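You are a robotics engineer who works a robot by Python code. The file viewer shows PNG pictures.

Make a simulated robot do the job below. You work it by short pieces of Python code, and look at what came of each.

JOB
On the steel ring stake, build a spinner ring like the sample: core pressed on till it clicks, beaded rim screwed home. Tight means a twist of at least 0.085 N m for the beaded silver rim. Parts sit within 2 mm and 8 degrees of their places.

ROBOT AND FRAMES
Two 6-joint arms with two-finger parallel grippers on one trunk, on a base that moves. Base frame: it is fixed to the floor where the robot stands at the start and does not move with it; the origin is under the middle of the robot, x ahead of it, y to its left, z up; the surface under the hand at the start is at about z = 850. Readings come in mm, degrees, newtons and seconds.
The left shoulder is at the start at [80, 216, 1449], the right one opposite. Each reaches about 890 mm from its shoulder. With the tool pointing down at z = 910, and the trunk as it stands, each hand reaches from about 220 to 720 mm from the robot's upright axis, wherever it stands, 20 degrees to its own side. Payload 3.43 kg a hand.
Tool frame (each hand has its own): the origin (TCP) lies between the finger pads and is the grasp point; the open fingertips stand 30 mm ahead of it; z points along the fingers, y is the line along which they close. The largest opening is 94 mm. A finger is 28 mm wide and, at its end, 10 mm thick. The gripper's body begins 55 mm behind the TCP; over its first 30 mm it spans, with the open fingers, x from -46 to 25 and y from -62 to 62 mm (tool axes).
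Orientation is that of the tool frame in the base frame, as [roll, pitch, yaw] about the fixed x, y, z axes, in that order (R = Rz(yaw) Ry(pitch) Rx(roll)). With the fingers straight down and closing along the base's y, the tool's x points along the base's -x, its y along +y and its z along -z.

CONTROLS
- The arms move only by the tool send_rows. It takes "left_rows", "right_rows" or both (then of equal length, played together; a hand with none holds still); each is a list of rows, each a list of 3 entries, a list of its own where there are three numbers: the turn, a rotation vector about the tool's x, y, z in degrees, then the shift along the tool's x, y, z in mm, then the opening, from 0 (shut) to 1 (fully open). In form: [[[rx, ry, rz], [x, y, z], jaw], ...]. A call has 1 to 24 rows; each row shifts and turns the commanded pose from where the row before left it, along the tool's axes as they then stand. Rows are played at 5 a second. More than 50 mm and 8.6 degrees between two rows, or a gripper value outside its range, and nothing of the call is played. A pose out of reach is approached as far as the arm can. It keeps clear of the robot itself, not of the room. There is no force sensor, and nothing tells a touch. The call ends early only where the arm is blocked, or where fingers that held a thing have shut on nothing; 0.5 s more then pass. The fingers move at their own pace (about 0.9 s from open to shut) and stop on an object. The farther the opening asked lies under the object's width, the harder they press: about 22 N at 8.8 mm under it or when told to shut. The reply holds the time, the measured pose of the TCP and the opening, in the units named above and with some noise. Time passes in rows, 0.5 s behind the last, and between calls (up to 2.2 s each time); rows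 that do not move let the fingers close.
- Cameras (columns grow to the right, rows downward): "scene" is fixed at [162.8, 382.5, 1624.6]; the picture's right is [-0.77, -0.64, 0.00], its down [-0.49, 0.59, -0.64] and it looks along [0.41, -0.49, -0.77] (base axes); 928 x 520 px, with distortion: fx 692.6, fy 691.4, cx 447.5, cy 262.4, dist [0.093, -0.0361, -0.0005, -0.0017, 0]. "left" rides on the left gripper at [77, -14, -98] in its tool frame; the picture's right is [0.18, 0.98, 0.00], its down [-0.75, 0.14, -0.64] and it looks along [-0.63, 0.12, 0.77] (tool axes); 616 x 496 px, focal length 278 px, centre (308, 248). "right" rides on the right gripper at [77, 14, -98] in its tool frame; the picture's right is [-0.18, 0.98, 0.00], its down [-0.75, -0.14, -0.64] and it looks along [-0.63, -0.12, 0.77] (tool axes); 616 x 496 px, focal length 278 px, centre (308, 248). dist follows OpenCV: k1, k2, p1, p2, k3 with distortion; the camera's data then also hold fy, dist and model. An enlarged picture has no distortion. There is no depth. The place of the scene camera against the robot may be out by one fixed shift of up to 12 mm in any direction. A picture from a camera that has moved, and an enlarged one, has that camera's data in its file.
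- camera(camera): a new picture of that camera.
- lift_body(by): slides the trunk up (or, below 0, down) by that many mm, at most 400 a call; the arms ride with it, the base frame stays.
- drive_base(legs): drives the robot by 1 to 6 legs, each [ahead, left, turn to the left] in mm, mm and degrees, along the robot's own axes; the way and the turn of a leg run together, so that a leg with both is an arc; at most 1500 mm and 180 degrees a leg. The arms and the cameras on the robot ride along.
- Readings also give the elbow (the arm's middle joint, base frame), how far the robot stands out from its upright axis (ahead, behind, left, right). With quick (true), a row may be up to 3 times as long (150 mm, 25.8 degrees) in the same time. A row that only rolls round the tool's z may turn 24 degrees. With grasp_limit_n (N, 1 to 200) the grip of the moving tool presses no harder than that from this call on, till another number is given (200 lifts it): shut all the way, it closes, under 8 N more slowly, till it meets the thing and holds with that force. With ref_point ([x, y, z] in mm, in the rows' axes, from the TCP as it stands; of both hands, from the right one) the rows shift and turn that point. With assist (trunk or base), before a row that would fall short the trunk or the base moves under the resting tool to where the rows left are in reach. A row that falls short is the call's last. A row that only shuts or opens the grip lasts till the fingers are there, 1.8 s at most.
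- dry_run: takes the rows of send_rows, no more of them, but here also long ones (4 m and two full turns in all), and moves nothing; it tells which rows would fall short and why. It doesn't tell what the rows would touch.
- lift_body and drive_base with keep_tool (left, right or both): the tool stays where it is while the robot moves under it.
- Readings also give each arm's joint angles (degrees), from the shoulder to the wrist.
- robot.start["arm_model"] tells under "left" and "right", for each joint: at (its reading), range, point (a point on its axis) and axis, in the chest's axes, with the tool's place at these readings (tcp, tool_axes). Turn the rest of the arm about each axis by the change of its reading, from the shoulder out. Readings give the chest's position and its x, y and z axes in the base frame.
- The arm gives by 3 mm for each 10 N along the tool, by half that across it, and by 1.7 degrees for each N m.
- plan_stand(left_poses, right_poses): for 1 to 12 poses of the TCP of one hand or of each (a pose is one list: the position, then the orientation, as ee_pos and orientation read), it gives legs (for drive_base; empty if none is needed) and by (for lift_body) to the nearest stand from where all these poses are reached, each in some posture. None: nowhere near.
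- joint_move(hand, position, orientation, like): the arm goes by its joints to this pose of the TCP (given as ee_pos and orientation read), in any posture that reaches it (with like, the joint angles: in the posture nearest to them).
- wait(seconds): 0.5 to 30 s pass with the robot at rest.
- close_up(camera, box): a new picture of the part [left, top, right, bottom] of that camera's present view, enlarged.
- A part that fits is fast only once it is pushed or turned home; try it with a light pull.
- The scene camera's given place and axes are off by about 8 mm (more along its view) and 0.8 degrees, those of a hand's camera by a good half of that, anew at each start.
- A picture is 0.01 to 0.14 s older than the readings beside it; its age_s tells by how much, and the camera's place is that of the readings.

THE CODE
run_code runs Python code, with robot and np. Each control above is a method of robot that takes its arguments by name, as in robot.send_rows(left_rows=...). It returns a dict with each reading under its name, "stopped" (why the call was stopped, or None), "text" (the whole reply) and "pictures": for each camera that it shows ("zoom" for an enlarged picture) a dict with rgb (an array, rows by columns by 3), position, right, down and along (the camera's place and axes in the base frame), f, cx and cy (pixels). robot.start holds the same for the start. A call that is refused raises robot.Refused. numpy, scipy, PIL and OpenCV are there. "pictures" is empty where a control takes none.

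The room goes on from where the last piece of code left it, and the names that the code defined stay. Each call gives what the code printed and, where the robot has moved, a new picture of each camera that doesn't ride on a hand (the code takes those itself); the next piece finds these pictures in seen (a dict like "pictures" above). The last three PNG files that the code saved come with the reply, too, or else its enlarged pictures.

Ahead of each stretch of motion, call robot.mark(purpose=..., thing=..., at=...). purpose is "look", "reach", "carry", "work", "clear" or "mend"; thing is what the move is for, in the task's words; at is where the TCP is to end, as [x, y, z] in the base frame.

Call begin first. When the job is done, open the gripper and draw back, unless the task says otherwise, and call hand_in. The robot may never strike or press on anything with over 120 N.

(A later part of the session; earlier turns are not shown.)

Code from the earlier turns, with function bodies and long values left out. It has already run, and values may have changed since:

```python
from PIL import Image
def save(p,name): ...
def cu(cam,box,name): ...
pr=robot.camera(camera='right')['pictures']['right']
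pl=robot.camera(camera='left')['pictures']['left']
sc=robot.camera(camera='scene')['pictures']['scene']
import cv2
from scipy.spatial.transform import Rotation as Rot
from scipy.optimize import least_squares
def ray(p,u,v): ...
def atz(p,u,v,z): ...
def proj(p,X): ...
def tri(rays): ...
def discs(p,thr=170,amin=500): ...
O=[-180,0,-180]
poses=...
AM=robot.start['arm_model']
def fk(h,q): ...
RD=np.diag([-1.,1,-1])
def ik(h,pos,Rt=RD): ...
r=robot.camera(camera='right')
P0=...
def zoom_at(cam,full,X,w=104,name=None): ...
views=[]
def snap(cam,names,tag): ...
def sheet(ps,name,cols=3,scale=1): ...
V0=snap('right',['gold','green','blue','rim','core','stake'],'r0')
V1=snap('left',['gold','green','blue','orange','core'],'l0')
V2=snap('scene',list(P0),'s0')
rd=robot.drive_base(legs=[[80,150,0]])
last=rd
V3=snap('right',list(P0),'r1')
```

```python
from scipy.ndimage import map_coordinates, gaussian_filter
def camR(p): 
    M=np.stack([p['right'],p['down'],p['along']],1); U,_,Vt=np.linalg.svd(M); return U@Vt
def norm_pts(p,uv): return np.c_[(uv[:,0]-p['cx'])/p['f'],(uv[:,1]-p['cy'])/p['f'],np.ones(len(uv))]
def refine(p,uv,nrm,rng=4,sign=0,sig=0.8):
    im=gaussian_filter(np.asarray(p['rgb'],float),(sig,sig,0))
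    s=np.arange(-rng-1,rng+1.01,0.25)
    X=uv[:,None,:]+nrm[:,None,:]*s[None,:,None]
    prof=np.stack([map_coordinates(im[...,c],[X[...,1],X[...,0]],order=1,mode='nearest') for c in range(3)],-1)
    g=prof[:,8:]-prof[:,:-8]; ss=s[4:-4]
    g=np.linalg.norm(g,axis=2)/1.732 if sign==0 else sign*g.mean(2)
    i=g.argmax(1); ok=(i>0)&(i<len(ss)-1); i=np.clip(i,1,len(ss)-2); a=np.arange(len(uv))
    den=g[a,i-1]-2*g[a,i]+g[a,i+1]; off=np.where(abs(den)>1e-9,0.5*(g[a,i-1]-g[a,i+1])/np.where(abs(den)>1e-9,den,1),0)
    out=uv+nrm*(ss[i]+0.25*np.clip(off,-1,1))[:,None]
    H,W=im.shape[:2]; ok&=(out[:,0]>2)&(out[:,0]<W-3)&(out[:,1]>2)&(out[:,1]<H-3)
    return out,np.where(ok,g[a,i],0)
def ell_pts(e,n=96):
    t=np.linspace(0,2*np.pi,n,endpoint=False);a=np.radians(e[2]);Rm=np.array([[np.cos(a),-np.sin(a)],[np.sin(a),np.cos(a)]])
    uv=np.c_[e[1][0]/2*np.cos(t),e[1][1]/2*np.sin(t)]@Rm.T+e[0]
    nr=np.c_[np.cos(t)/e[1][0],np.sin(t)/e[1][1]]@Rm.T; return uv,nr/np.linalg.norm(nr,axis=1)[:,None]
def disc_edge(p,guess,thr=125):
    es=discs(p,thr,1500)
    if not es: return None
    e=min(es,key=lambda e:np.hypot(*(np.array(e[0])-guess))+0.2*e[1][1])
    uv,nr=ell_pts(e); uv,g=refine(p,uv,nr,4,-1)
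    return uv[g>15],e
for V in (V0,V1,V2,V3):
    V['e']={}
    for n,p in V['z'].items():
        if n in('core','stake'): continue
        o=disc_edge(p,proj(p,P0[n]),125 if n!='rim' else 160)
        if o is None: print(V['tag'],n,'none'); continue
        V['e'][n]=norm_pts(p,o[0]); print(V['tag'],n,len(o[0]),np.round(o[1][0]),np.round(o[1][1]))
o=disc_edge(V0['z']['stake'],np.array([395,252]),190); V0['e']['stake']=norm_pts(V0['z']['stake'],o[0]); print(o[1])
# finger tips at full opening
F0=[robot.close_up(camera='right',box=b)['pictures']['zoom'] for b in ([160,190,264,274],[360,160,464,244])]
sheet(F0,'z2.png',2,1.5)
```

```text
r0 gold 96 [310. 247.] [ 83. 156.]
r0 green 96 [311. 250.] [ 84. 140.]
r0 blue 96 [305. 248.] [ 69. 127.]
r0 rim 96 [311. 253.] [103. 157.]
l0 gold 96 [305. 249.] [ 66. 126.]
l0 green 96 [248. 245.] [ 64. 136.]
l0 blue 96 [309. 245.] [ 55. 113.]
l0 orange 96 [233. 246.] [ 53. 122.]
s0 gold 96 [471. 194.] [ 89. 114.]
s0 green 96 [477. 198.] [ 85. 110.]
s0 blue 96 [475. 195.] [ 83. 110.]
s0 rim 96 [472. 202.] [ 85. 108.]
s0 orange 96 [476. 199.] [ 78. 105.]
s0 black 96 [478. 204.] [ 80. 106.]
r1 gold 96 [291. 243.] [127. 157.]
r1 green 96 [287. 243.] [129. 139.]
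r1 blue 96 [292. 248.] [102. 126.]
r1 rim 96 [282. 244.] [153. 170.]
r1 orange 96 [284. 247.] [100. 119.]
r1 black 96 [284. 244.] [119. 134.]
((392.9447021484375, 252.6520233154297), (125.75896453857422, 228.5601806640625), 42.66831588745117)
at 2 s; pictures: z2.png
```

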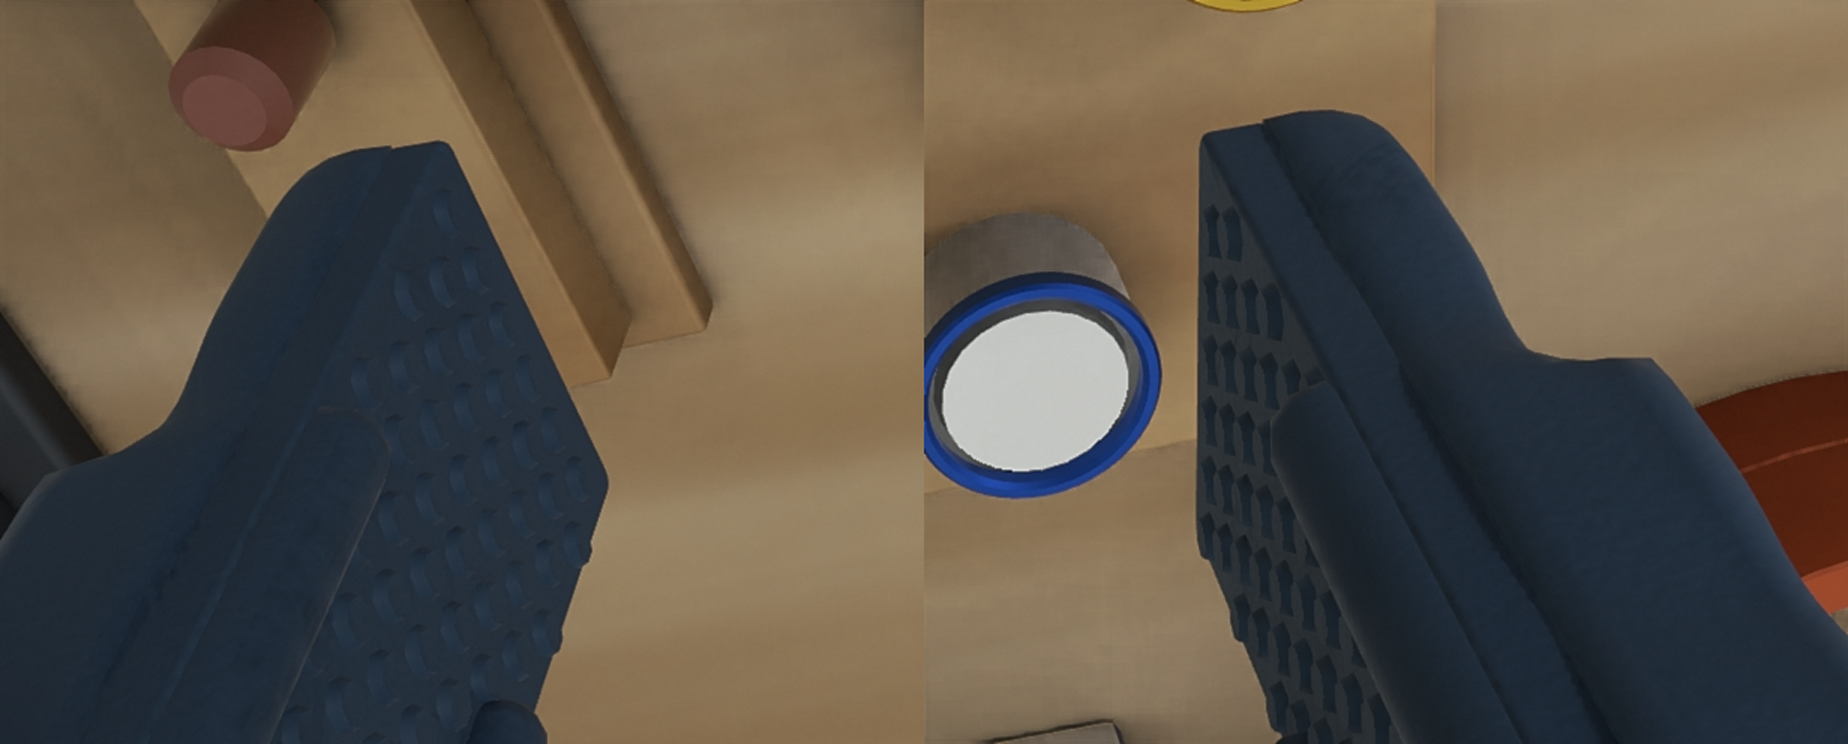

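```python
names=['gold','green','blue','rim','orange','black','stake']
def circ_res(C,Rc,pts,X,r):
    d=pts@Rc.T; t=(X[2]-C[2])/d[:,2]; Q=C[:2]+d[:,:2]*t[:,None]
    return np.linalg.norm(Q-X[:2],axis=1)-r
def bundle(Vs,verbose=True):
    cams=['right','left','scene']; n=len(Vs)
    def unpack(x):
        obj=x[:28].reshape(7,4); mt=x[28:46].reshape(3,6); dv=x[46:].reshape(n,6); return obj,mt,dv
    def pose(V,mt,d):
        m=mt[cams.index(V['cam'])];R0=camR(V['full'])
        return V['full']['position']+R0@m[:3]+d[:3], Rot.from_rotvec(np.radians(d[3:])).as_matrix()@R0@Rot.from_rotvec(np.radians(m[3:])).as_matrix()
    def f(x):
        obj,mt,dv=unpack(x);res=[]
        for V,d in zip(Vs,dv):
            C,Rc=pose(V,mt,d)
            for k,pts in V['e'].items():
                if k not in names: continue
                o=obj[names.index(k)];rr=circ_res(C,Rc,pts,o[:3],o[3])
                res.append((rr-0.7*rr.mean())/(0.15 if V['cam']!='scene' else .3))
        res+= [mt[:2,:3].ravel()/2.7,mt[:2,3:].ravel()/0.3,mt[2,:3]/10,mt[2,3:]/0.6,dv[:,:3].ravel()/0.6,dv[:,3:].ravel()/0.07]
        res.append((obj[:6,2]-obj[:6,2].mean())/0.03); res.append((obj[:6,3]-obj[:6,3].mean())/0.05)
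        return np.concatenate(res)
    x0=np.r_[np.array([list(P0[k])+[9.5] for k in names]).ravel(),np.zeros(18+6*n)]; x0[26]=903;x0[27]=7.5
    s=least_squares(f,x0); obj,mt,dv=unpack(s.x)
    for V,d in zip(Vs,dv): V['C'],V['R']=pose(V,mt,d)
    if verbose:
        for k,o in zip(names,obj): print(k,np.round(o,2))
        print(np.round(mt,2));print(np.round(dv,2));print('rms',np.sqrt(np.mean(s.fun**2)))
    return dict(zip(names,obj)),mt
# stake top in the scene view
p=V2['z']['stake']; save(p,'z1.png')
OBJ,MT=bundle([V0,V1,V2,V3])
# nominal mount
Rt=Rot.from_euler('xyz',rd['right_orientation'],degrees=True).as_matrix()
print(Rt.T@(V3['full']['position']-rd['right_ee_pos'])); print(Rt.T@camR(V3['full']))
Rt0=Rot.from_euler('xyz',robot.start['right_orientation'],degrees=True).as_matrix()
print(Rt0.T@(V0['full']['position']-robot.start['right_ee_pos'])); print(Rt0.T@camR(V0['full']))
```

```text
gold [650.26  74.93 871.41   9.75]
green [653.28  22.84 871.43   9.76]
blue [701.83  51.8  871.39   9.76]
rim [604.75  -6.1  871.41   9.74]
orange [ 7.0483e+02 -2.7000e-01  8.7139e+02  9.7600e+00]
black [656.31 -29.21 871.41   9.75]
stake [ 475.32 -134.48 1097.26    0.  ]
[[ 2.27 -1.3  -0.63 -0.15  0.39  0.14]
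 [-2.35  0.11 -0.17 -0.33 -0.26  0.07]
 [-4.42 -6.52  2.66 -0.81  0.14 -0.79]]
[[-0.09  0.02  0.01  0.03 -0.02 -0.04]
 [ 0.02 -0.11  0.01 -0.   -0.02 -0.01]
 [ 0.03 -0.01  0.01  0.    0.01  0.01]
 [ 0.05  0.1  -0.02 -0.01  0.01  0.05]]
rms 0.23464823905440116
[ 76.26970454  14.23038969 -97.19201705]
[[-1.83817231e-01 -7.52751049e-01 -6.32121098e-01]
 [ 9.82960084e-01 -1.41314188e-01 -1.17557534e-01]
 [-8.36122861e-04 -6.42958908e-01  7.65900217e-01]]
[ 75.9  13.3 -96.8]
[[-0.18287212 -0.75364434 -0.63133034]
 [ 0.98313601 -0.13941765 -0.11834826]
 [ 0.00117391 -0.64232619  0.76643049]]
at 2 s; pictures: z1.png
```

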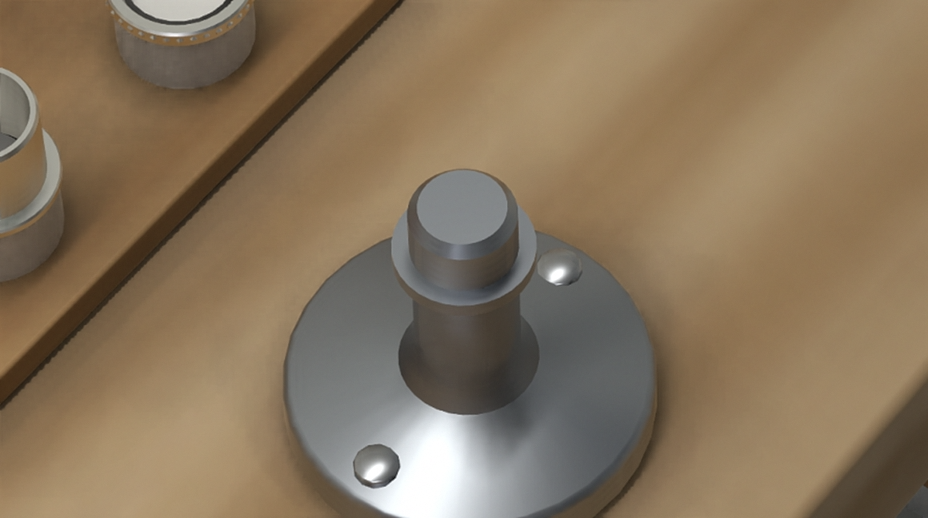

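```python
np.set_printoptions(suppress=True,linewidth=150)
def pj(V,p,X):
    c=(np.asarray(X,float)-V['C'])@V['R']; return np.stack([p['cx']+p['f']*c[...,0]/c[...,2],p['cy']+p['f']*c[...,1]/c[...,2]],-1)
def vray(V,p,u,v):
    d=V['R']@np.array([(u-p['cx'])/p['f'],(v-p['cy'])/p['f'],1]); return V['C'],d/np.linalg.norm(d)
def cpts(X,r,t): return np.asarray(X[:3])+np.c_[r*np.cos(t),r*np.sin(t),0*t]
def edge_circle(V,p,X,r,arc=(-180,180),sign=0,rng=4,n=72,gmin=8):
    a0=np.arctan2(V['C'][1]-X[1],V['C'][0]-X[0])   # 0 = side toward camera
    t=a0+np.radians(np.linspace(arc[0],arc[1],n,endpoint=False))
    uv=pj(V,p,cpts(X,r,t)); tg=pj(V,p,cpts(X,r,t+1e-3))-uv; nr=np.c_[tg[:,1],-tg[:,0]]; nr/=np.linalg.norm(nr,axis=1)[:,None]
    nr*=np.sign(((uv-pj(V,p,X[:3]))*nr).sum(1))[:,None]
    o,g=refine(p,uv,nr,rng,sign); return norm_pts(p,o[g>gmin])
def overlay(V,p,circles,sc=2,crop=None):
    im=cv2.resize(np.asarray(p['rgb']).astype(np.uint8),None,fx=sc,fy=sc,interpolation=cv2.INTER_CUBIC)
    cols=[(255,0,0),(0,255,0),(0,255,255),(255,0,255),(255,255,0),(0,0,255)]
    for i,c in enumerate(circles):
        uv=(pj(V,p,cpts(c,c[3],np.linspace(0,2*np.pi,72,endpoint=False)))+.5)*sc-.5
        for u,v in uv: cv2.circle(im,(int(round(u)),int(round(v))),1,cols[i%6],-1)
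    return im
X,e=tri([vray(V0,V0['z']['stake'],393,252.6),vray(V2,V2['z']['stake'],462,207)]);print(X,e)
V2['e']['stake']=edge_circle(V2,V2['z']['stake'],X,7.8,(-100,100),0,4)
OBJ,MT=bundle([V0,V1,V2,V3])
def profile(V,p,X,uv):
    # pixel -> (signed radius toward camera, z) on the vertical plane is degenerate; use side plane instead
    o,d=vray(V,p,*uv); a=np.r_[(V['C']-X[:3])[:2],0];a/=np.linalg.norm(a)
    Q=o+d*((X[:3]-o)@a)/(d@a); return np.linalg.norm((Q-X[:3])[:2]),Q[2]
def rectify(V,p,X,half=22,ppm=14):
    # virtual camera looking straight at X, world z up
    a=np.asarray(X[:3])-V['C'];D=np.linalg.norm(a);a=a/D; r=np.cross(a,[0,0,1]);r/=np.linalg.norm(r);dn=np.cross(a,r)
    Rv=np.stack([r,dn,a],1);N=int(2*half*ppm);f=D*ppm
    Kv=np.array([[f,0,N/2],[0,f,N/2],[0,0,1]]);K=np.array([[p['f'],0,p['cx']],[0,p['f'],p['cy']],[0,0,1]])
    Hm=K@V['R'].T@Rv@np.linalg.inv(Kv)
    im=cv2.warpPerspective(np.asarray(p['rgb']).astype(np.uint8),Hm,(N,N),flags=cv2.INTER_CUBIC|cv2.WARP_INVERSE_MAP)
    return {'C':V['C'],'R':Rv},{'rgb':im,'f':f,'cx':N/2,'cy':N/2}
Xc,e=tri([vray(V0,V0['z']['core'],346,276),vray(V3,V3['z']['core'],296,253)]);print('core top',Xc,e)
def fit_circle(obsl,x0,fix=(),it=3):
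    x=np.array(x0,float);free=[i for i in range(4) if i not in fix]
    for k in range(it):
        E=[(V,edge_circle(V,p,x,x[3],arc,sg,rng if k==0 else min(rng,2.5))) for V,p,arc,sg,rng in obsl]
        def f(y):
            z=x.copy();z[free]=y
            return np.concatenate([circ_res(V['C'],V['R'],e,z,z[3]) for V,e in E])
        s=least_squares(f,x[free],loss='cauchy',f_scale=.08);x[free]=s.x
    return x,round(float(np.median(abs(s.fun))),3),len(s.fun)
A=(-180,180)
print('core top inner',fit_circle([(V0,V0['z']['core'],A,1,5),(V3,V3['z']['core'],A,1,5)],list(Xc)+[9.9]))
print('core top outer',fit_circle([(V0,V0['z']['core'],A,-1,5),(V3,V3['z']['core'],A,-1,5)],list(Xc)+[10.9]))
ims=[]
for n,X in (('core',Xc-[0,0,10]),('stake',OBJ['stake'][:3]-[0,0,8]),('gold',OBJ['gold'][:3]-[0,0,4])):
    for V in (V0,V1,V2):
        if n in V['z']: ims.append(rectify(V,V['z'][n],X)[1])
ims.append(rectify(V0,V0['z']['rim'],OBJ['rim'][:3]-[0,0,4])[1])
sheet(ims,'z1.png')
```

```text
[518.00436278  15.05729761 904.17890651] [0.1, 0.1]
gold [650.35  74.91 871.4    9.75]
green [653.37  22.82 871.42   9.76]
blue [701.94  51.77 871.38   9.77]
rim [604.83  -6.11 871.4    9.74]
orange [704.94  -0.3  871.38   9.76]
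black [656.39 -29.24 871.39   9.75]
stake [518.21  14.96 904.15   7.43]
[[ 2.28 -1.32 -0.6  -0.17  0.39  0.15]
 [-2.34  0.15 -0.18 -0.34 -0.26  0.08]
 [-3.82 -6.45  2.6  -0.81  0.1  -0.77]]
[[-0.08  0.02 -0.01  0.03 -0.02 -0.04]
 [ 0.02 -0.11  0.01 -0.   -0.02 -0.01]
 [ 0.03 -0.01  0.01  0.    0.01  0.01]
 [ 0.04  0.1  -0.01 -0.01  0.01  0.05]]
rms 0.23310608967624327
core top [601.49778035  46.02498621 887.77518425] [0.08, 0.08]
core top inner (array([601.8033919 ,  45.95581403, 887.82112433,   9.35555807]), 0.015, 144)
core top outer (array([601.79701759,  45.95642941, 887.82213603,  10.35763825]), 0.015, 144)
at 2 s; pictures: z1.png
```

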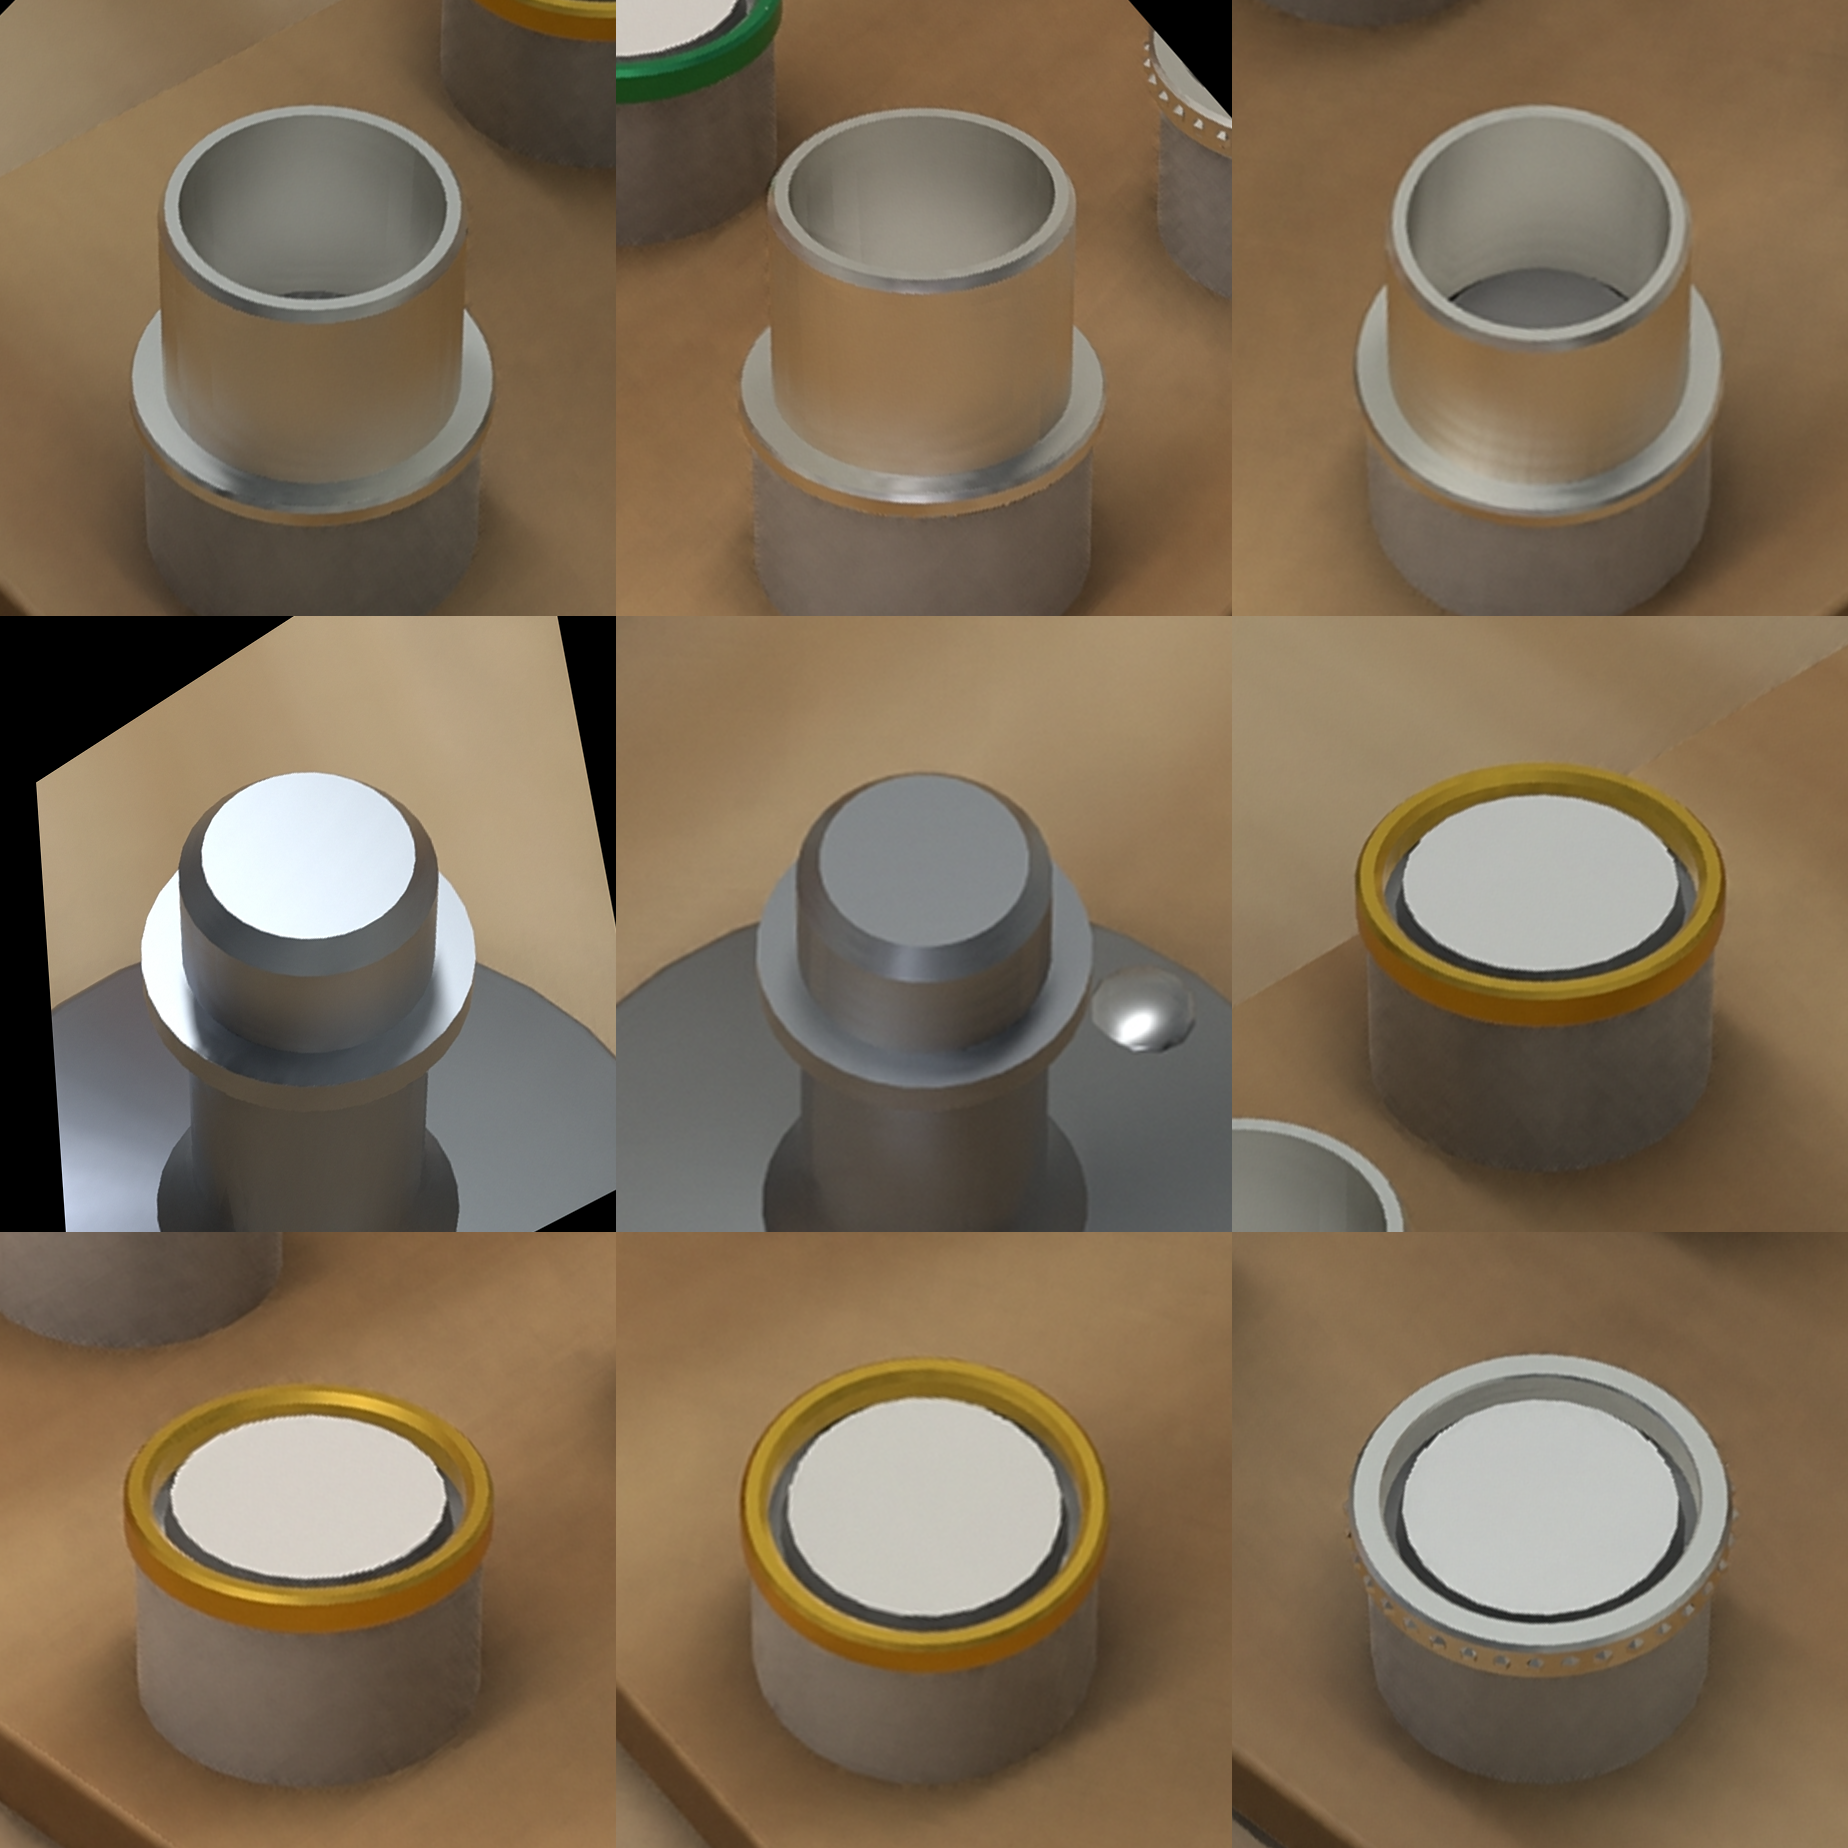

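```python
def front_z(V,n,Xr,uv,r,Xax):
    Vv,pv=rectify(V,V['z'][n],Xr); o,d=vray(Vv,pv,*uv)
    a=(V['C']-Xax[:3])[:2];D=np.linalg.norm(a)
    return round(o[2]+d[2]*(D-r)/np.linalg.norm(d[:2]),2)
CT=np.array([601.8,45.96,887.82])
g=OBJ['gold'];st=OBJ['stake'];rm=OBJ['rim']
print('gold bottom edge',front_z(V0,'gold',g[:3]-[0,0,4],(308,1026-616),13.15,g),front_z(V1,'gold',g[:3]-[0,0,4],(308,1634-1232),13.15,g))
print('gold upper edge',front_z(V0,'gold',g[:3]-[0,0,4],(308,1000-616),13.15,g),front_z(V1,'gold',g[:3]-[0,0,4],(308,1605-1232),13.15,g))
print('post foot',front_z(V0,'gold',g[:3]-[0,0,4],(308,1171-616),12.4,g))
print('flange bottom',front_z(V0,'core',Xc-[0,0,10],(312,526),13.1,CT),front_z(V1,'core',Xc-[0,0,10],(308,517),13.1,CT))
print('stake chamfer',front_z(V0,'stake',st[:3]-[0,0,8],(308,976-616),9.08,st),'collar',front_z(V0,'stake',st[:3]-[0,0,8],(308,1052-616),9.08,st))
print('rim bottom',front_z(V0,'rim',rm[:3]-[0,0,4],(308,1678-1232),13.5,rm))
print('collar',fit_circle([(V0,V0['z']['stake'],(-130,130),0,5),(V2,V2['z']['stake'],(-130,130),0,4)],[st[0],st[1],893.2,12]))
print('flange top',fit_circle([(V0,V0['z']['core'],(-115,115),-1,5),(V1,V1['z']['core'],(-115,115),-1,4),(V3,V3['z']['core'],(-115,115),-1,5)],[CT[0],CT[1],871.2,12.9]))
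print('rim top outer',fit_circle([(V0,V0['z']['rim'],A,-1,5),(V3,V3['z']['rim'],A,-1,5)],[rm[0],rm[1],872.6,13.1]))
print('rim top inner',fit_circle([(V0,V0['z']['rim'],A,1,4),(V3,V3['z']['rim'],A,1,4)],[rm[0],rm[1],872.6,11.4]))
# hand-eye from the joint fit
RM0=(Rt.T@camR(V3['full'])+Rt0.T@camR(V0['full']))/2; U,_,Vt=np.linalg.svd(RM0);RM0=U@Vt
PM0=np.array([76.5,14,-97.5])
PM=PM0+RM0@MT[0,:3]; RM=RM0@Rot.from_rotvec(np.radians(MT[0,3:])).as_matrix()
for nm,VT in (('nom',{'C':PM0,'R':RM0}),('fit',{'C':PM,'R':RM})):
  print(nm,VT['C'])
  for p,uv,y in ((F0[0],(447,139),-47),(F0[0],(610,482),-47),(F0[1],(1201-924,133),47),(F0[1],(1197-924,552),47)):
    o,d=vray(VT,p,(uv[0]+.5)/1.5-.5,(uv[1]+.5)/1.5-.5); print('  ',np.round(o+d*(30-o[2])/d[2],2),np.round(o+d*(y-o[1])/d[1],2))
```

```text
gold bottom edge 869.24 869.11
gold upper edge 871.63 871.65
post foot 854.86
flange bottom 868.94 869.02
stake chamfer 902.07 collar 893.14
rim bottom 869.08
collar (array([518.20444816,  14.96624222, 893.13256173,  12.03007834]), 0.024, 131)
flange top (array([601.78888672,  45.96467419, 870.96710237,  13.06173285]), 0.017, 165)
rim top outer (array([604.82052411,  -6.12333344, 872.46760624,  13.16289013]), 0.017, 140)
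rim top inner (array([604.76736092,  -6.16099111, 872.59711762,  11.31134976]), 0.034, 132)
nom [ 76.5  14.  -97.5]
   [  9.72 -51.26  30.  ] [ 14.07 -47.    21.68]
   [-17.27 -51.3   30.  ] [-11.09 -47.    21.6 ]
   [ 9.86 43.01 30.  ] [ 0.7  47.   47.53]
   [-18.72  42.92  30.  ] [-32.15  47.    47.99]
fit [ 77.4557473   16.49881588 -97.11501876]
   [ 10.27 -47.56  30.  ] [ 10.85 -47.    28.9 ]
   [-16.7 -47.6  30. ] [-15.82 -47.    28.82]
   [10.33 46.47 30.  ] [ 9.14 47.   32.25]
   [-18.35  46.47  30.  ] [-20.04  47.    32.24]
at 2 s; pictures: none, as the robot has not moved
```

```python
PM=np.array([80.85,17.05,-97.1])
def tool_of(V):
    R=V['R']@RM.T; return V['C']-R@PM,R
T,Rn=tool_of(V3); print(T,Rot.from_matrix(Rn).as_euler('xyz',degrees=True))
S={'p':T.copy(),'R':RD.copy(),'jaw':1.0}   # commanded pose in my measured frame
OFF=np.array([3.2,-0.6,0.0])               # measured frame -> base frame
log=[]
def play(ps,jaws=None,yaws=None,**kw):
    global last
    rows=[];p=S['p'].copy();R=S['R'].copy();j=S['jaw']
    for i,q in enumerate(ps):
        if jaws is not None: j=float(jaws[i])
        rz=0.0 if yaws is None else float(yaws[i])
        d=R.T@(np.asarray(q,float)-p); rows.append([[0.0,0.0,rz],[float(x) for x in d],j])
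        p=np.asarray(q,float).copy(); R=R@Rot.from_rotvec([0,0,np.radians(rz)]).as_matrix()
    last=robot.send_rows(right_rows=rows,**kw); S.update(p=p,R=R,jaw=j)
    log.append((p.copy(),last['right_ee_pos'],last['right_orientation'],last['right_opening']))
    print('t',last['time'],'cmd',np.round(p+OFF,1),'read',last['right_ee_pos'],last['right_orientation'],'open',last['right_opening'],'q',last['right_joint angles'],'stopped',last['stopped'])
    return last
def ease(n):
    t=np.arange(1,n+1)/n; return t*t*(3-2*t)
def line(q,n,jaw=None,**kw):
    s=ease(n); ps=S['p']+(np.asarray(q,float)-S['p'])*s[:,None]
    return play(ps,None if jaw is None else [jaw]*n,**kw)
def bez(ctrl,n):
    from math import comb
    c=np.array(ctrl,float);k=len(c)-1;t=np.linspace(0,1,400)
    B=sum(comb(k,i)*((1-t)**(k-i)*t**i)[:,None]*c[i] for i in range(k+1))
    L=np.r_[0,np.cumsum(np.linalg.norm(np.diff(B,axis=0),axis=1))]
    return np.stack([np.interp(ease(n)*L[-1],L,B[:,i]) for i in range(3)],1)
JO=40/94
goal=np.array([CT[0],CT[1],926.])
robot.mark(purpose='reach',thing='core',at=(np.array([CT[0],CT[1],902])+OFF).tolist())
ps=bez([S['p'],goal+[0,0,35],goal],6)
play(ps,jaws=[0.85,0.7,0.55,JO,JO,JO])
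print(last['text']); print(last['pictures'].keys())
for k in names: P0[k]=OBJ[k][:3].copy()
P0['core']=CT-[0,0,6]
V4=snap('right',list(P0),'r2'); save(V4['full'],'r.png'); print(V4['z'].keys())
sheet(list(V4['z'].values()),'z1.png')
```

```text
[637.41642291  -1.12747786 999.41768124] [-179.93724679   -0.07196782 -179.97916084]
t 3.8 cmd [605.   45.4 926. ] read [597.5, 46.0, 927.0] [-179.9, -0.3, 180.0] open 39.8 q [-14.6, 15.6, 0.0, 85.2, -0.1, -101.0, 14.6] stopped None
time: 3.8
left_ee_pos: [569.6, 433.0, 998.7]
left_orientation: [-180.0, 0.2, -180.0]
left_opening: 93.9
left_joint angles: [9.6, 12.0, 0.0, 103.4, 0.0, -115.2, -9.6]
left_elbow: [269.5, 383.3, 1103.5]
right_ee_pos: [597.5, 46.0, 927.0]
right_orientation: [-179.9, -0.3, 180.0]
right_opening: 39.8
right_joint angles: [-14.6, 15.6, 0.0, 85.2, -0.1, -101.0, 14.6]
right_elbow: [288.3, -34.5, 1111.3]
right joints allow a turn about the tool's z of: [150.0, -180.0]
trunk travel left (down, up): [-780.0, 60.0]
robot x, y, heading: [82.9, 146.1, -0.1]
stands out: [564.0, 404.0, 362.0, 361.0]
chest position: [79.7, 147.6, 1449.7]
chest axes: [[1.0, 0.0002, -0.0002], [-0.0002, 1.0, -0.0001], [0.0002, 0.0001, 1.0]]
dict_keys([])
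dict_keys(['gold', 'green', 'blue', 'rim', 'orange', 'black', 'core', 'stake'])
at 4 s; pictures: scene, r.png, z1.png
```

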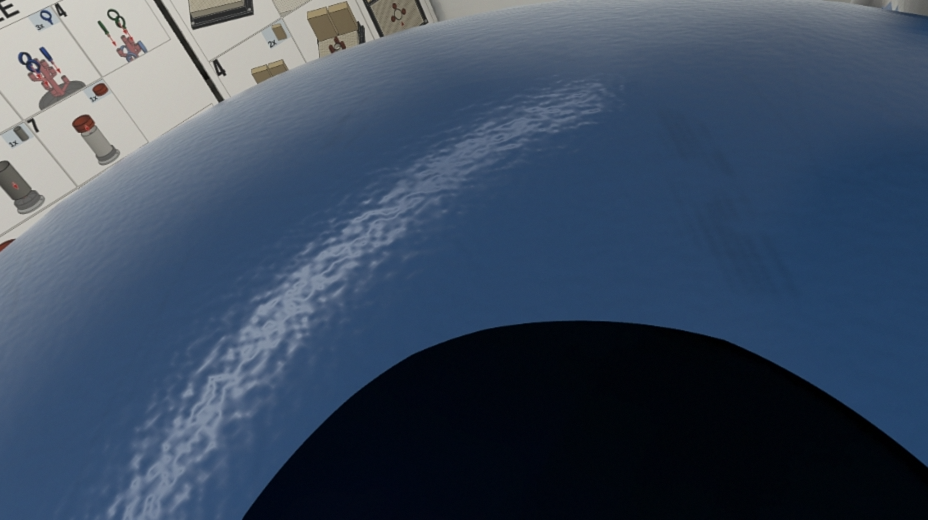

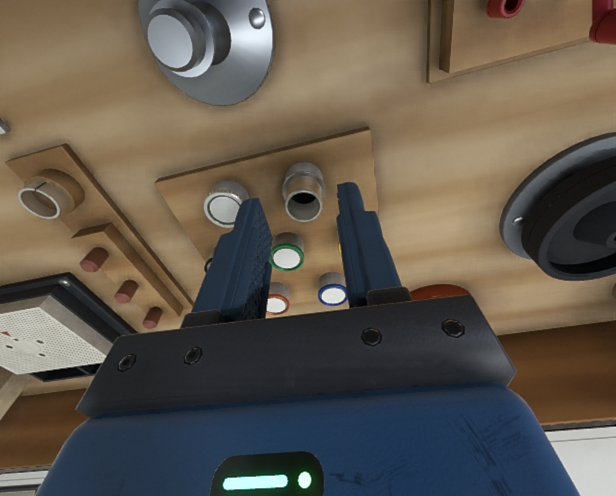

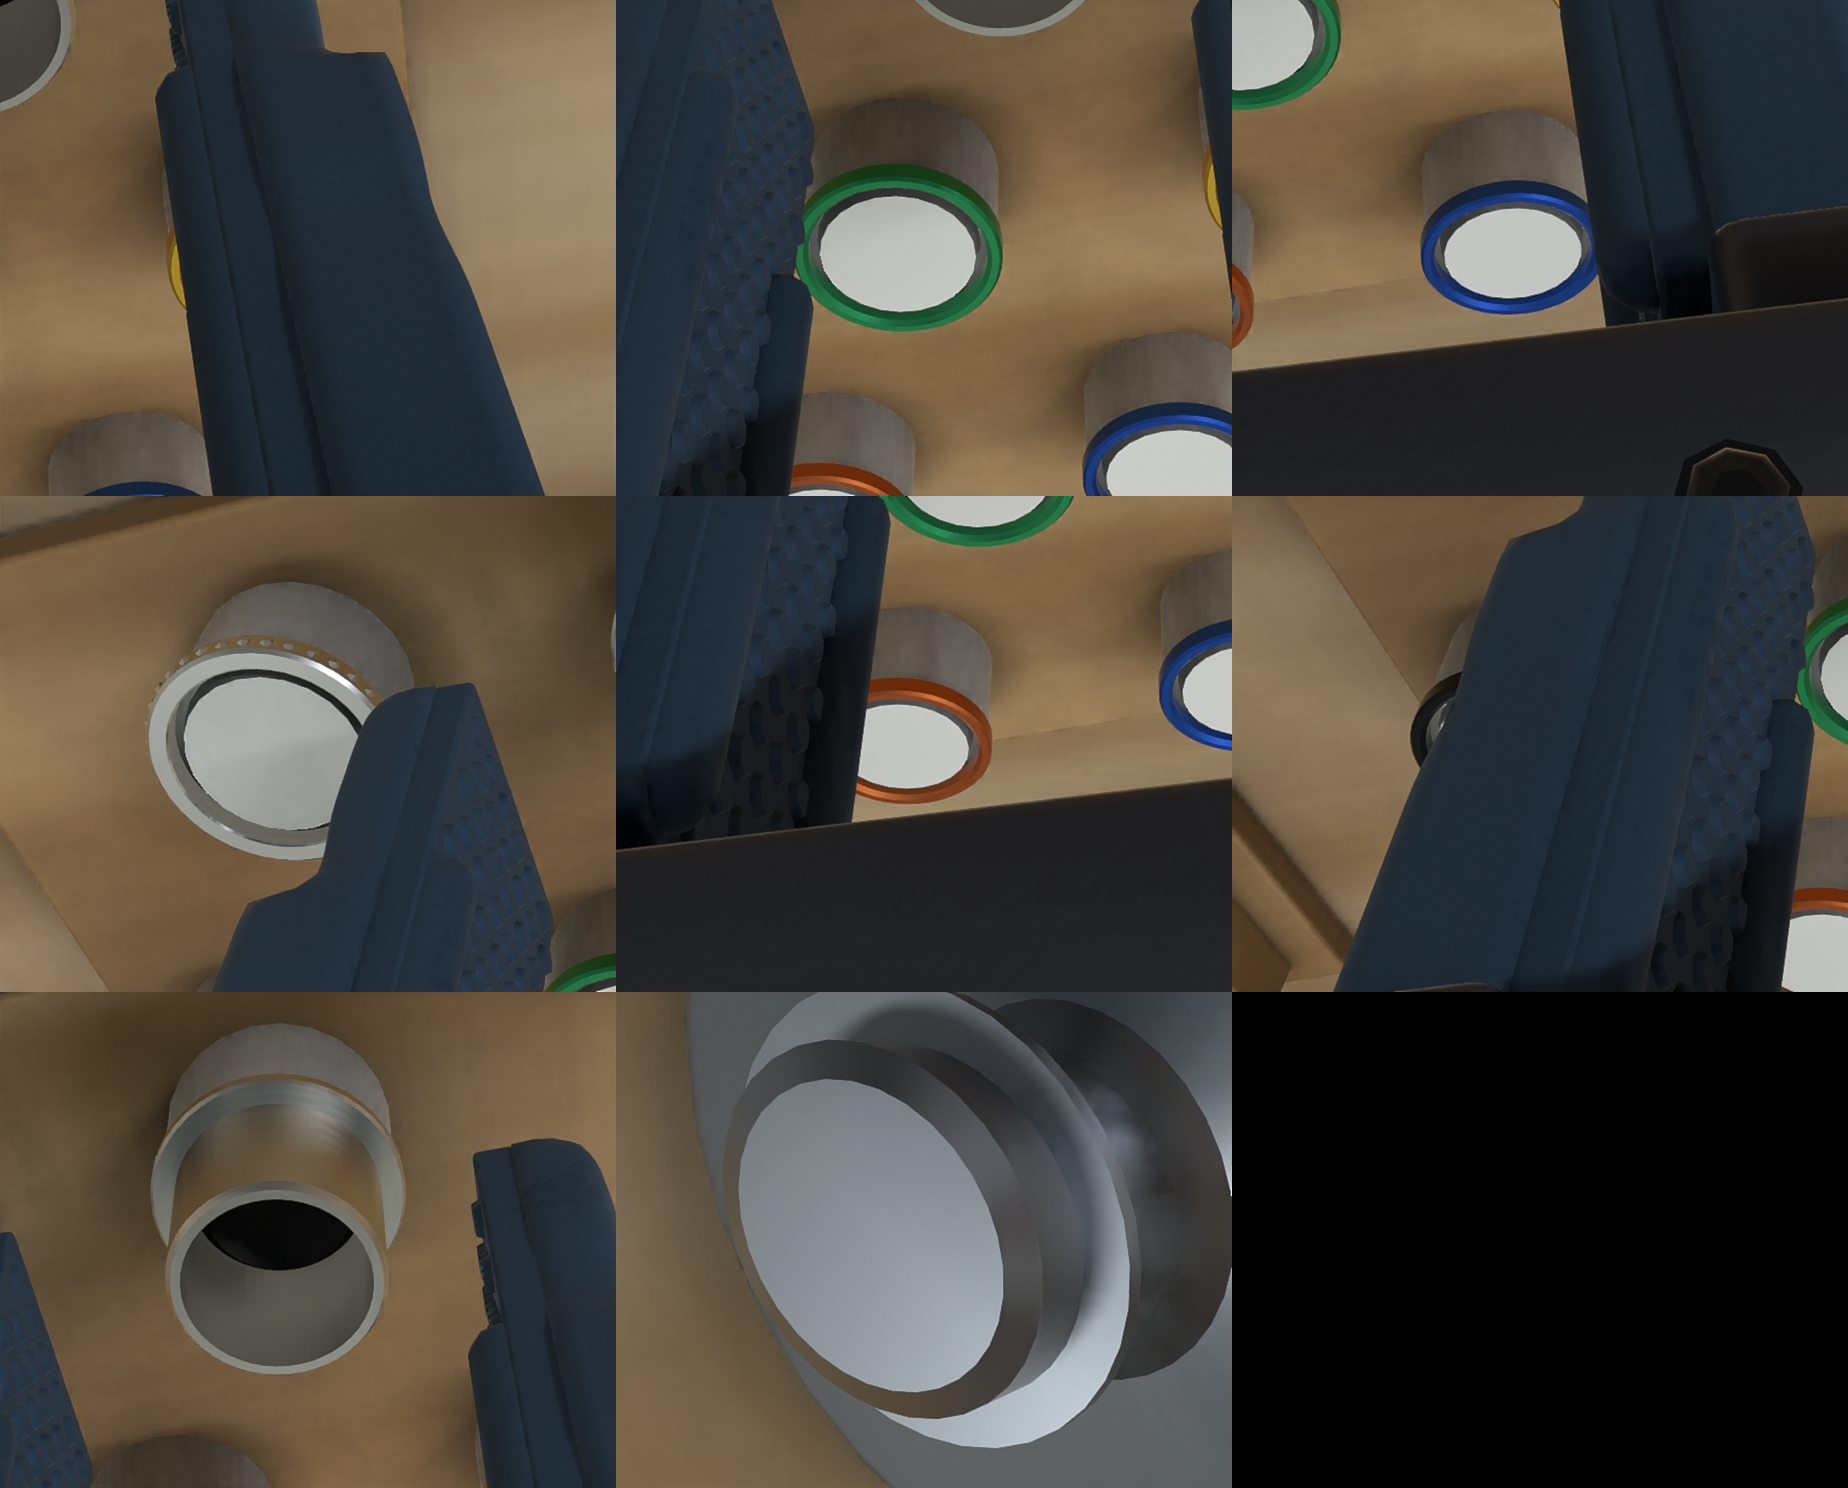

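```python
OFF=np.array([-3.7,0.3,0.3])
def init_pose(V):
    R0=camR(V['full']); V['C']=V['full']['position']+R0@MT[0,:3]; V['R']=R0@Rot.from_rotvec(np.radians(MT[0,3:])).as_matrix()
def localize(V,feats,rngs=(16,6,2.5),rs=0.1):
    # feats: (zoom name, key, circle, arc, sign)
    init_pose(V);C0,R0=V['C'].copy(),V['R'].copy();x=np.zeros(6)
    for rg in rngs:
        E=[(k,c,edge_circle(V,V['z'][zn],c,c[3],arc,sg,rg)) for zn,k,c,arc,sg in feats if zn in V['z']]
        def f(x):
            R=Rot.from_rotvec(np.radians(x[3:])).as_matrix()@R0
            r=np.concatenate([circ_res(C0+x[:3],R,e,c,c[3]) for k,c,e in E]); sc=0.03*rg
            return np.r_[np.sign(r)*np.sqrt(np.log1p((r/sc)**2))*0.6,x[:3]/1.5,x[3:]/rs]
        x=least_squares(f,x).x
        V['C']=C0+x[:3];V['R']=Rot.from_rotvec(np.radians(x[3:])).as_matrix()@R0
    V['e']={};info=[]
    for k,c,e in E:
        r=circ_res(V['C'],V['R'],e,c,c[3]);ok=abs(r)<0.13
        if ok.sum()>12: V['e'][k]=e[ok]
        info.append(f"{k}:{ok.sum()}/{np.median(abs(r)) if len(r) else 0:.2f}")
    T,R=tool_of(V);print('loc',np.round(x,2),' '.join(info));print('  tool',np.round(T,2),np.round(Rot.from_matrix(R@RD.T).as_rotvec(degrees=True),2),'tool-cmd',np.round(T-S['p'],2))
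    return T,R
DF=lambda *ns:[(n,n,OBJ[n],A,-1) for n in ns]
localize(V4,DF('green','blue','orange','rim','stake')+[('core','coretop',np.r_[CT,9.356],A,1)])
OBJ,MT=bundle([V0,V1,V2,V3,V4])
RM=RM0@Rot.from_rotvec(np.radians(MT[0,3:])).as_matrix()
c,_,_=fit_circle([(V,V['z']['core'],A,1,4) for V in (V0,V3,V4)],list(CT)+[9.35]);print('core',c);CT=c[:3];RCI=c[3]
F1=[robot.close_up(camera='right',box=b)['pictures']['zoom'] for b in ([200,185,304,269],[300,165,404,249])]
def plane_view(p,y,PMx,ppm=14,xr=(-24,24),zr=(-12,36)):
    VT={'C':PMx,'R':RM};xs=np.arange(xr[0],xr[1],1/ppm);zs=np.arange(zr[0],zr[1],1/ppm)
    X,Z=np.meshgrid(xs,zs);uv=pj(VT,p,np.stack([X,0*X+y,Z],-1)).astype(np.float32)
    im=cv2.remap(np.asarray(p['rgb']).astype(np.uint8),uv[...,0],uv[...,1],cv2.INTER_CUBIC)
    im=np.clip(im*2.2,0,255).astype(np.uint8)
    for x in (-14,0,14): im[::4,int((x-xr[0])*ppm)]=(255,0,0)
    for z in (0,30): im[int((z-zr[0])*ppm),::4]=(255,0,0)
    return im
sheet([plane_view(F0[0],-47,PM),plane_view(F0[1],47,PM),plane_view(F1[0],-19.9,PM)],'z1.png')
sheet([np.clip(np.asarray(p['rgb'])*1.8,0,255) for p in F0+F1],'z2.png',2,1.5)
```

```text
loc [-0.4   0.   -0.26 -0.07 -0.04  0.04] green:72/0.03 blue:72/0.02 orange:51/0.02 rim:57/0.02 stake:72/0.01 coretop:72/0.01
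  tool [600.08  45.79 927.32] [-0.1   0.19  0.  ] tool-cmd [-1.72 -0.17  1.32]
gold [650.32  74.83 871.53   9.75]
green [653.31  22.77 871.55   9.75]
blue [701.87  51.68 871.52   9.76]
rim [604.76  -6.14 871.54   9.74]
orange [704.85  -0.38 871.51   9.76]
black [656.3  -29.28 871.53   9.75]
stake [518.2   14.98 904.26   7.43]
[[ 2.29 -1.46 -0.69 -0.18  0.36  0.15]
 [-2.42  0.27 -0.11 -0.34 -0.28  0.1 ]
 [-4.11 -6.42  2.82 -0.81  0.12 -0.75]]
[[-0.02  0.1   0.05  0.05 -0.01 -0.05]
 [ 0.03 -0.12  0.01 -0.   -0.02 -0.01]
 [ 0.03 -0.01  0.01  0.    0.01  0.01]
 [ 0.15  0.07  0.05  0.    0.02  0.04]
 [-0.18 -0.04 -0.12 -0.04 -0.02  0.02]]
rms 0.2309566416656232
core [601.77942941  45.91353369 887.95541688   9.3533702 ]
at 4 s; pictures: z2.png
```

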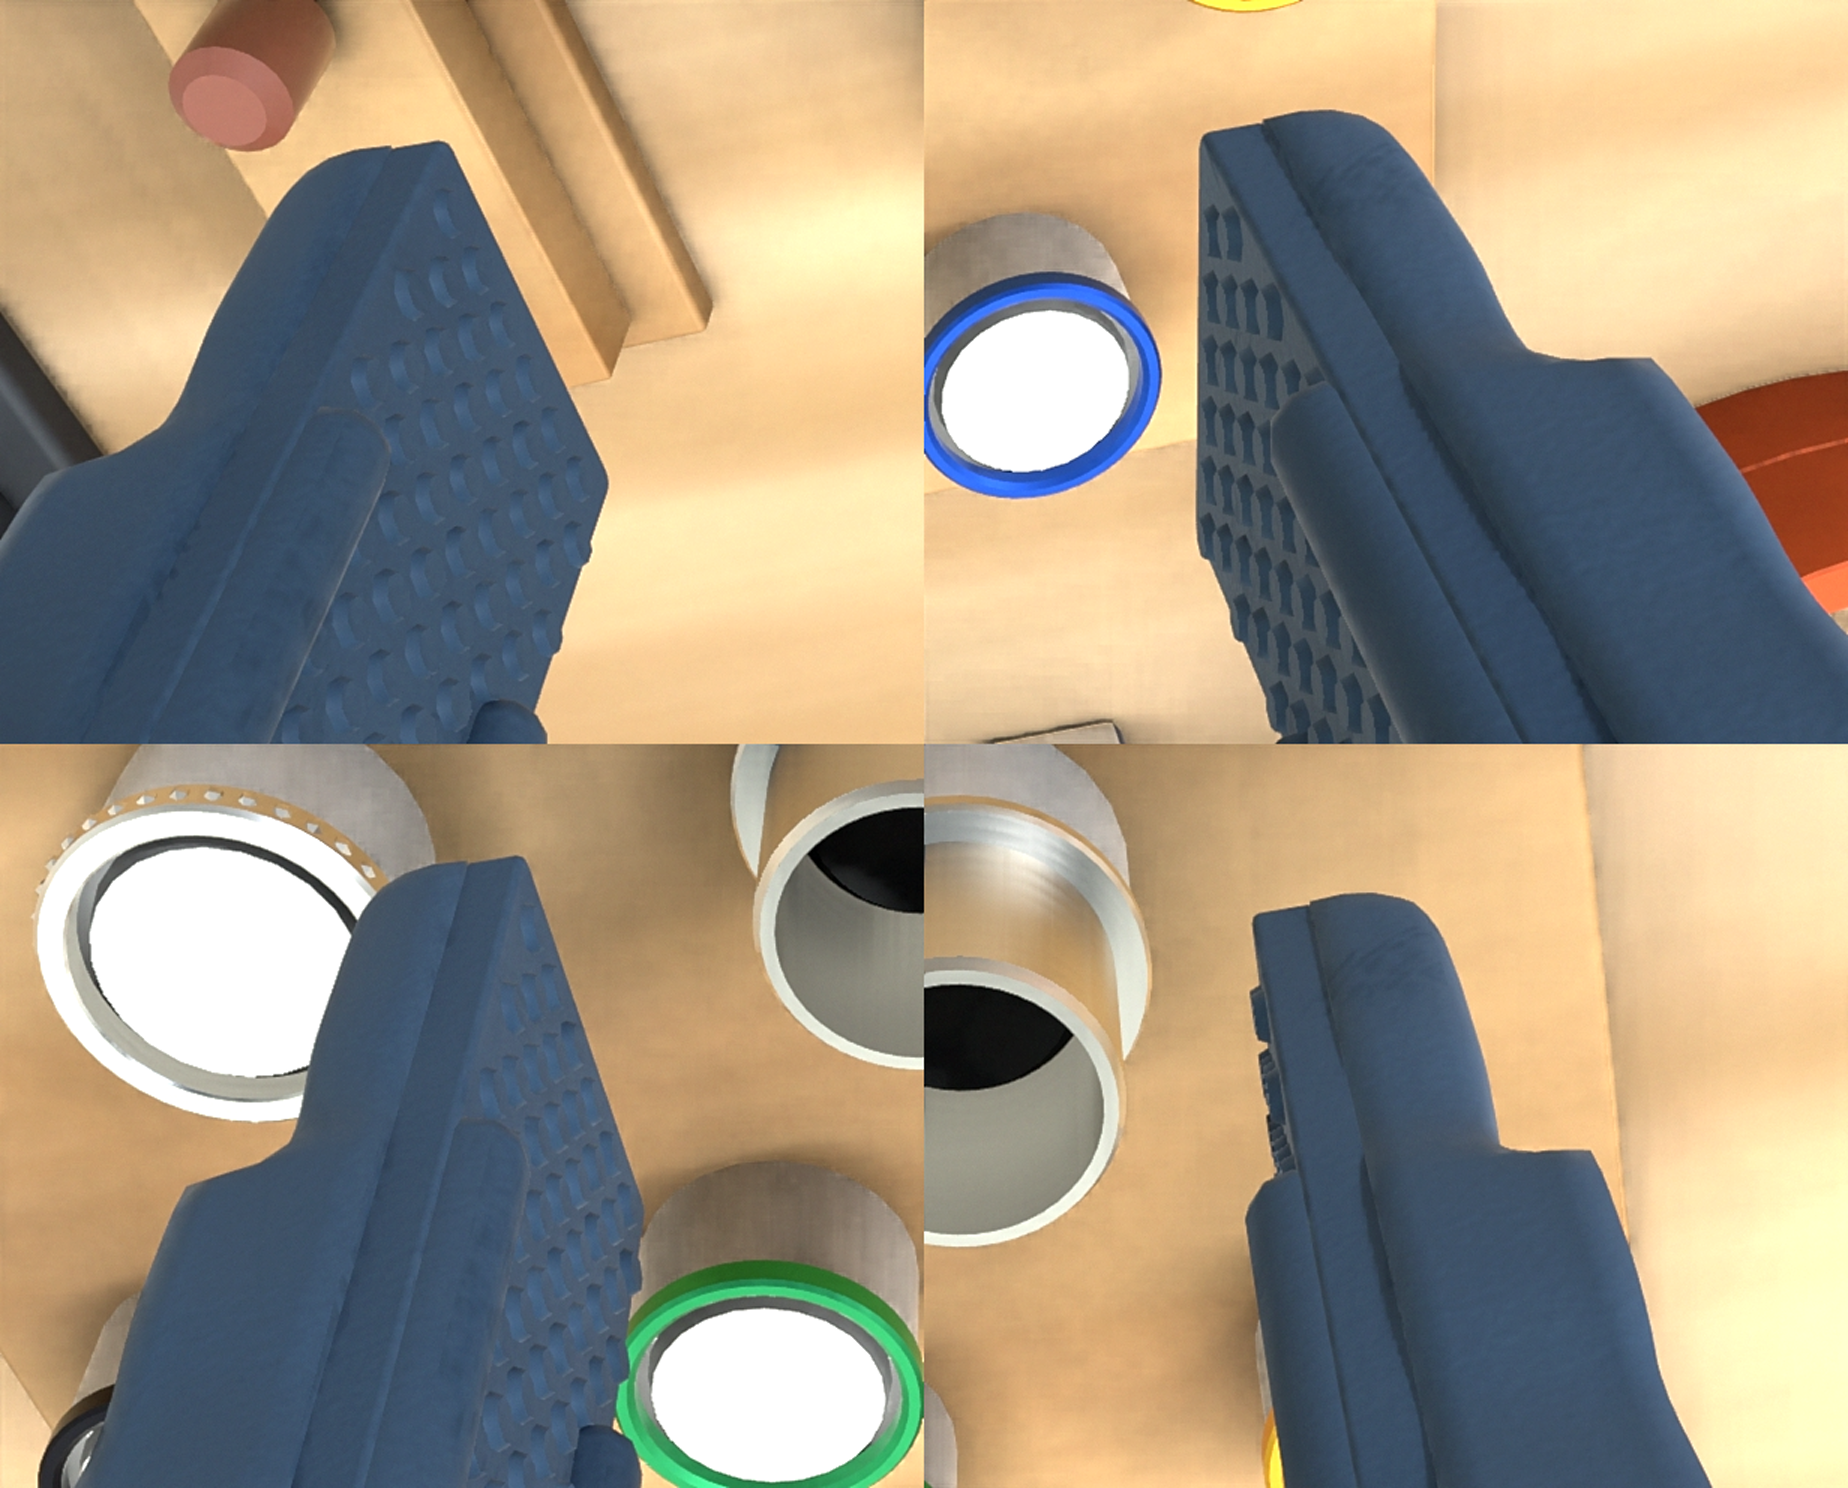

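```python
def fr(p,uv,dy):
    o,d=vray({'C':PM,'R':RM},p,(uv[0]+.5)/1.5-.5,(uv[1]+.5)/1.5-.5); return o+[0,dy,0],d
for a,b in (((446,141),(523,112)),((391,147),(467,117))): print(tri([fr(F0[0],a,47.02),fr(F1[0],b,19.95)]))
for a,b in (((278,133),(330,170)),((340,121),(386,158)),((727,359),(666,407))): print(tri([fr(F0[1],a,-47.02),fr(F1[1],b,-19.95)]))
def edge_line(p,a,b,rng=5,n=40):
    a=(np.array(a)+.5)/1.5-.5;b=(np.array(b)+.5)/1.5-.5;uv=a+(b-a)*np.linspace(0,1,n)[:,None];t=(b-a)/np.linalg.norm(b-a)
    o,g=refine(p,uv,np.tile([t[1],-t[0]],(n,1)),rng,0); return norm_pts(p,o[g>8])@RM.T
d0=edge_line(F0[0],(455,158),(600,465));d1=edge_line(F1[0],(529,128),(634,440));d2=edge_line(F0[1],(276,155),(273,540))
sl=[np.median(d[:,1]/d[:,2]) for d in (d0,d1,d2)];print(sl,[np.polyfit(d[:,0]/d[:,2],d[:,1]/d[:,2],1)[0] for d in (d0,d1,d2)])
Z=(47.02-19.95)/(sl[1]-sl[0]);print('tip depth',Z,'y edges',sl[0]*Z,sl[2]*Z,'gap',(sl[2]-sl[0])*Z,'centre',(sl[2]+sl[0])*Z/2)
sheet([plane_view(F0[0],-47,PM),plane_view(F0[1],47,PM),plane_view(F1[0],-19.9,PM)],'z3.png')
```

```text
(array([12.72192722, -0.95993786, 31.52865671]), [0.01, 0.01])
(array([13.13747283, -4.22484273, 31.22229669]), [0.04, 0.04])
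(array([12.73881592,  0.39302958, 31.7638081 ]), [0.0, 0.0])
(array([13.28939024,  3.59158355, 30.95732954]), [0.03, 0.03])
(array([13.28947034, 13.8806409 ,  1.9395063 ]), [0.0, 0.0])
[np.float64(-0.5045385051106911), np.float64(-0.2942282383891315), np.float64(0.23439250388972366)] [np.float64(-0.00030684214930691323), np.float64(-4.014536349410697e-06), np.float64(-0.00028157717807636803)]
tip depth 128.7145911703842 y edges -64.94146741503941 30.16973531156847 gap 95.11120272660789 centre -17.38586605173547
at 4 s; pictures: none, as the robot has not moved
```

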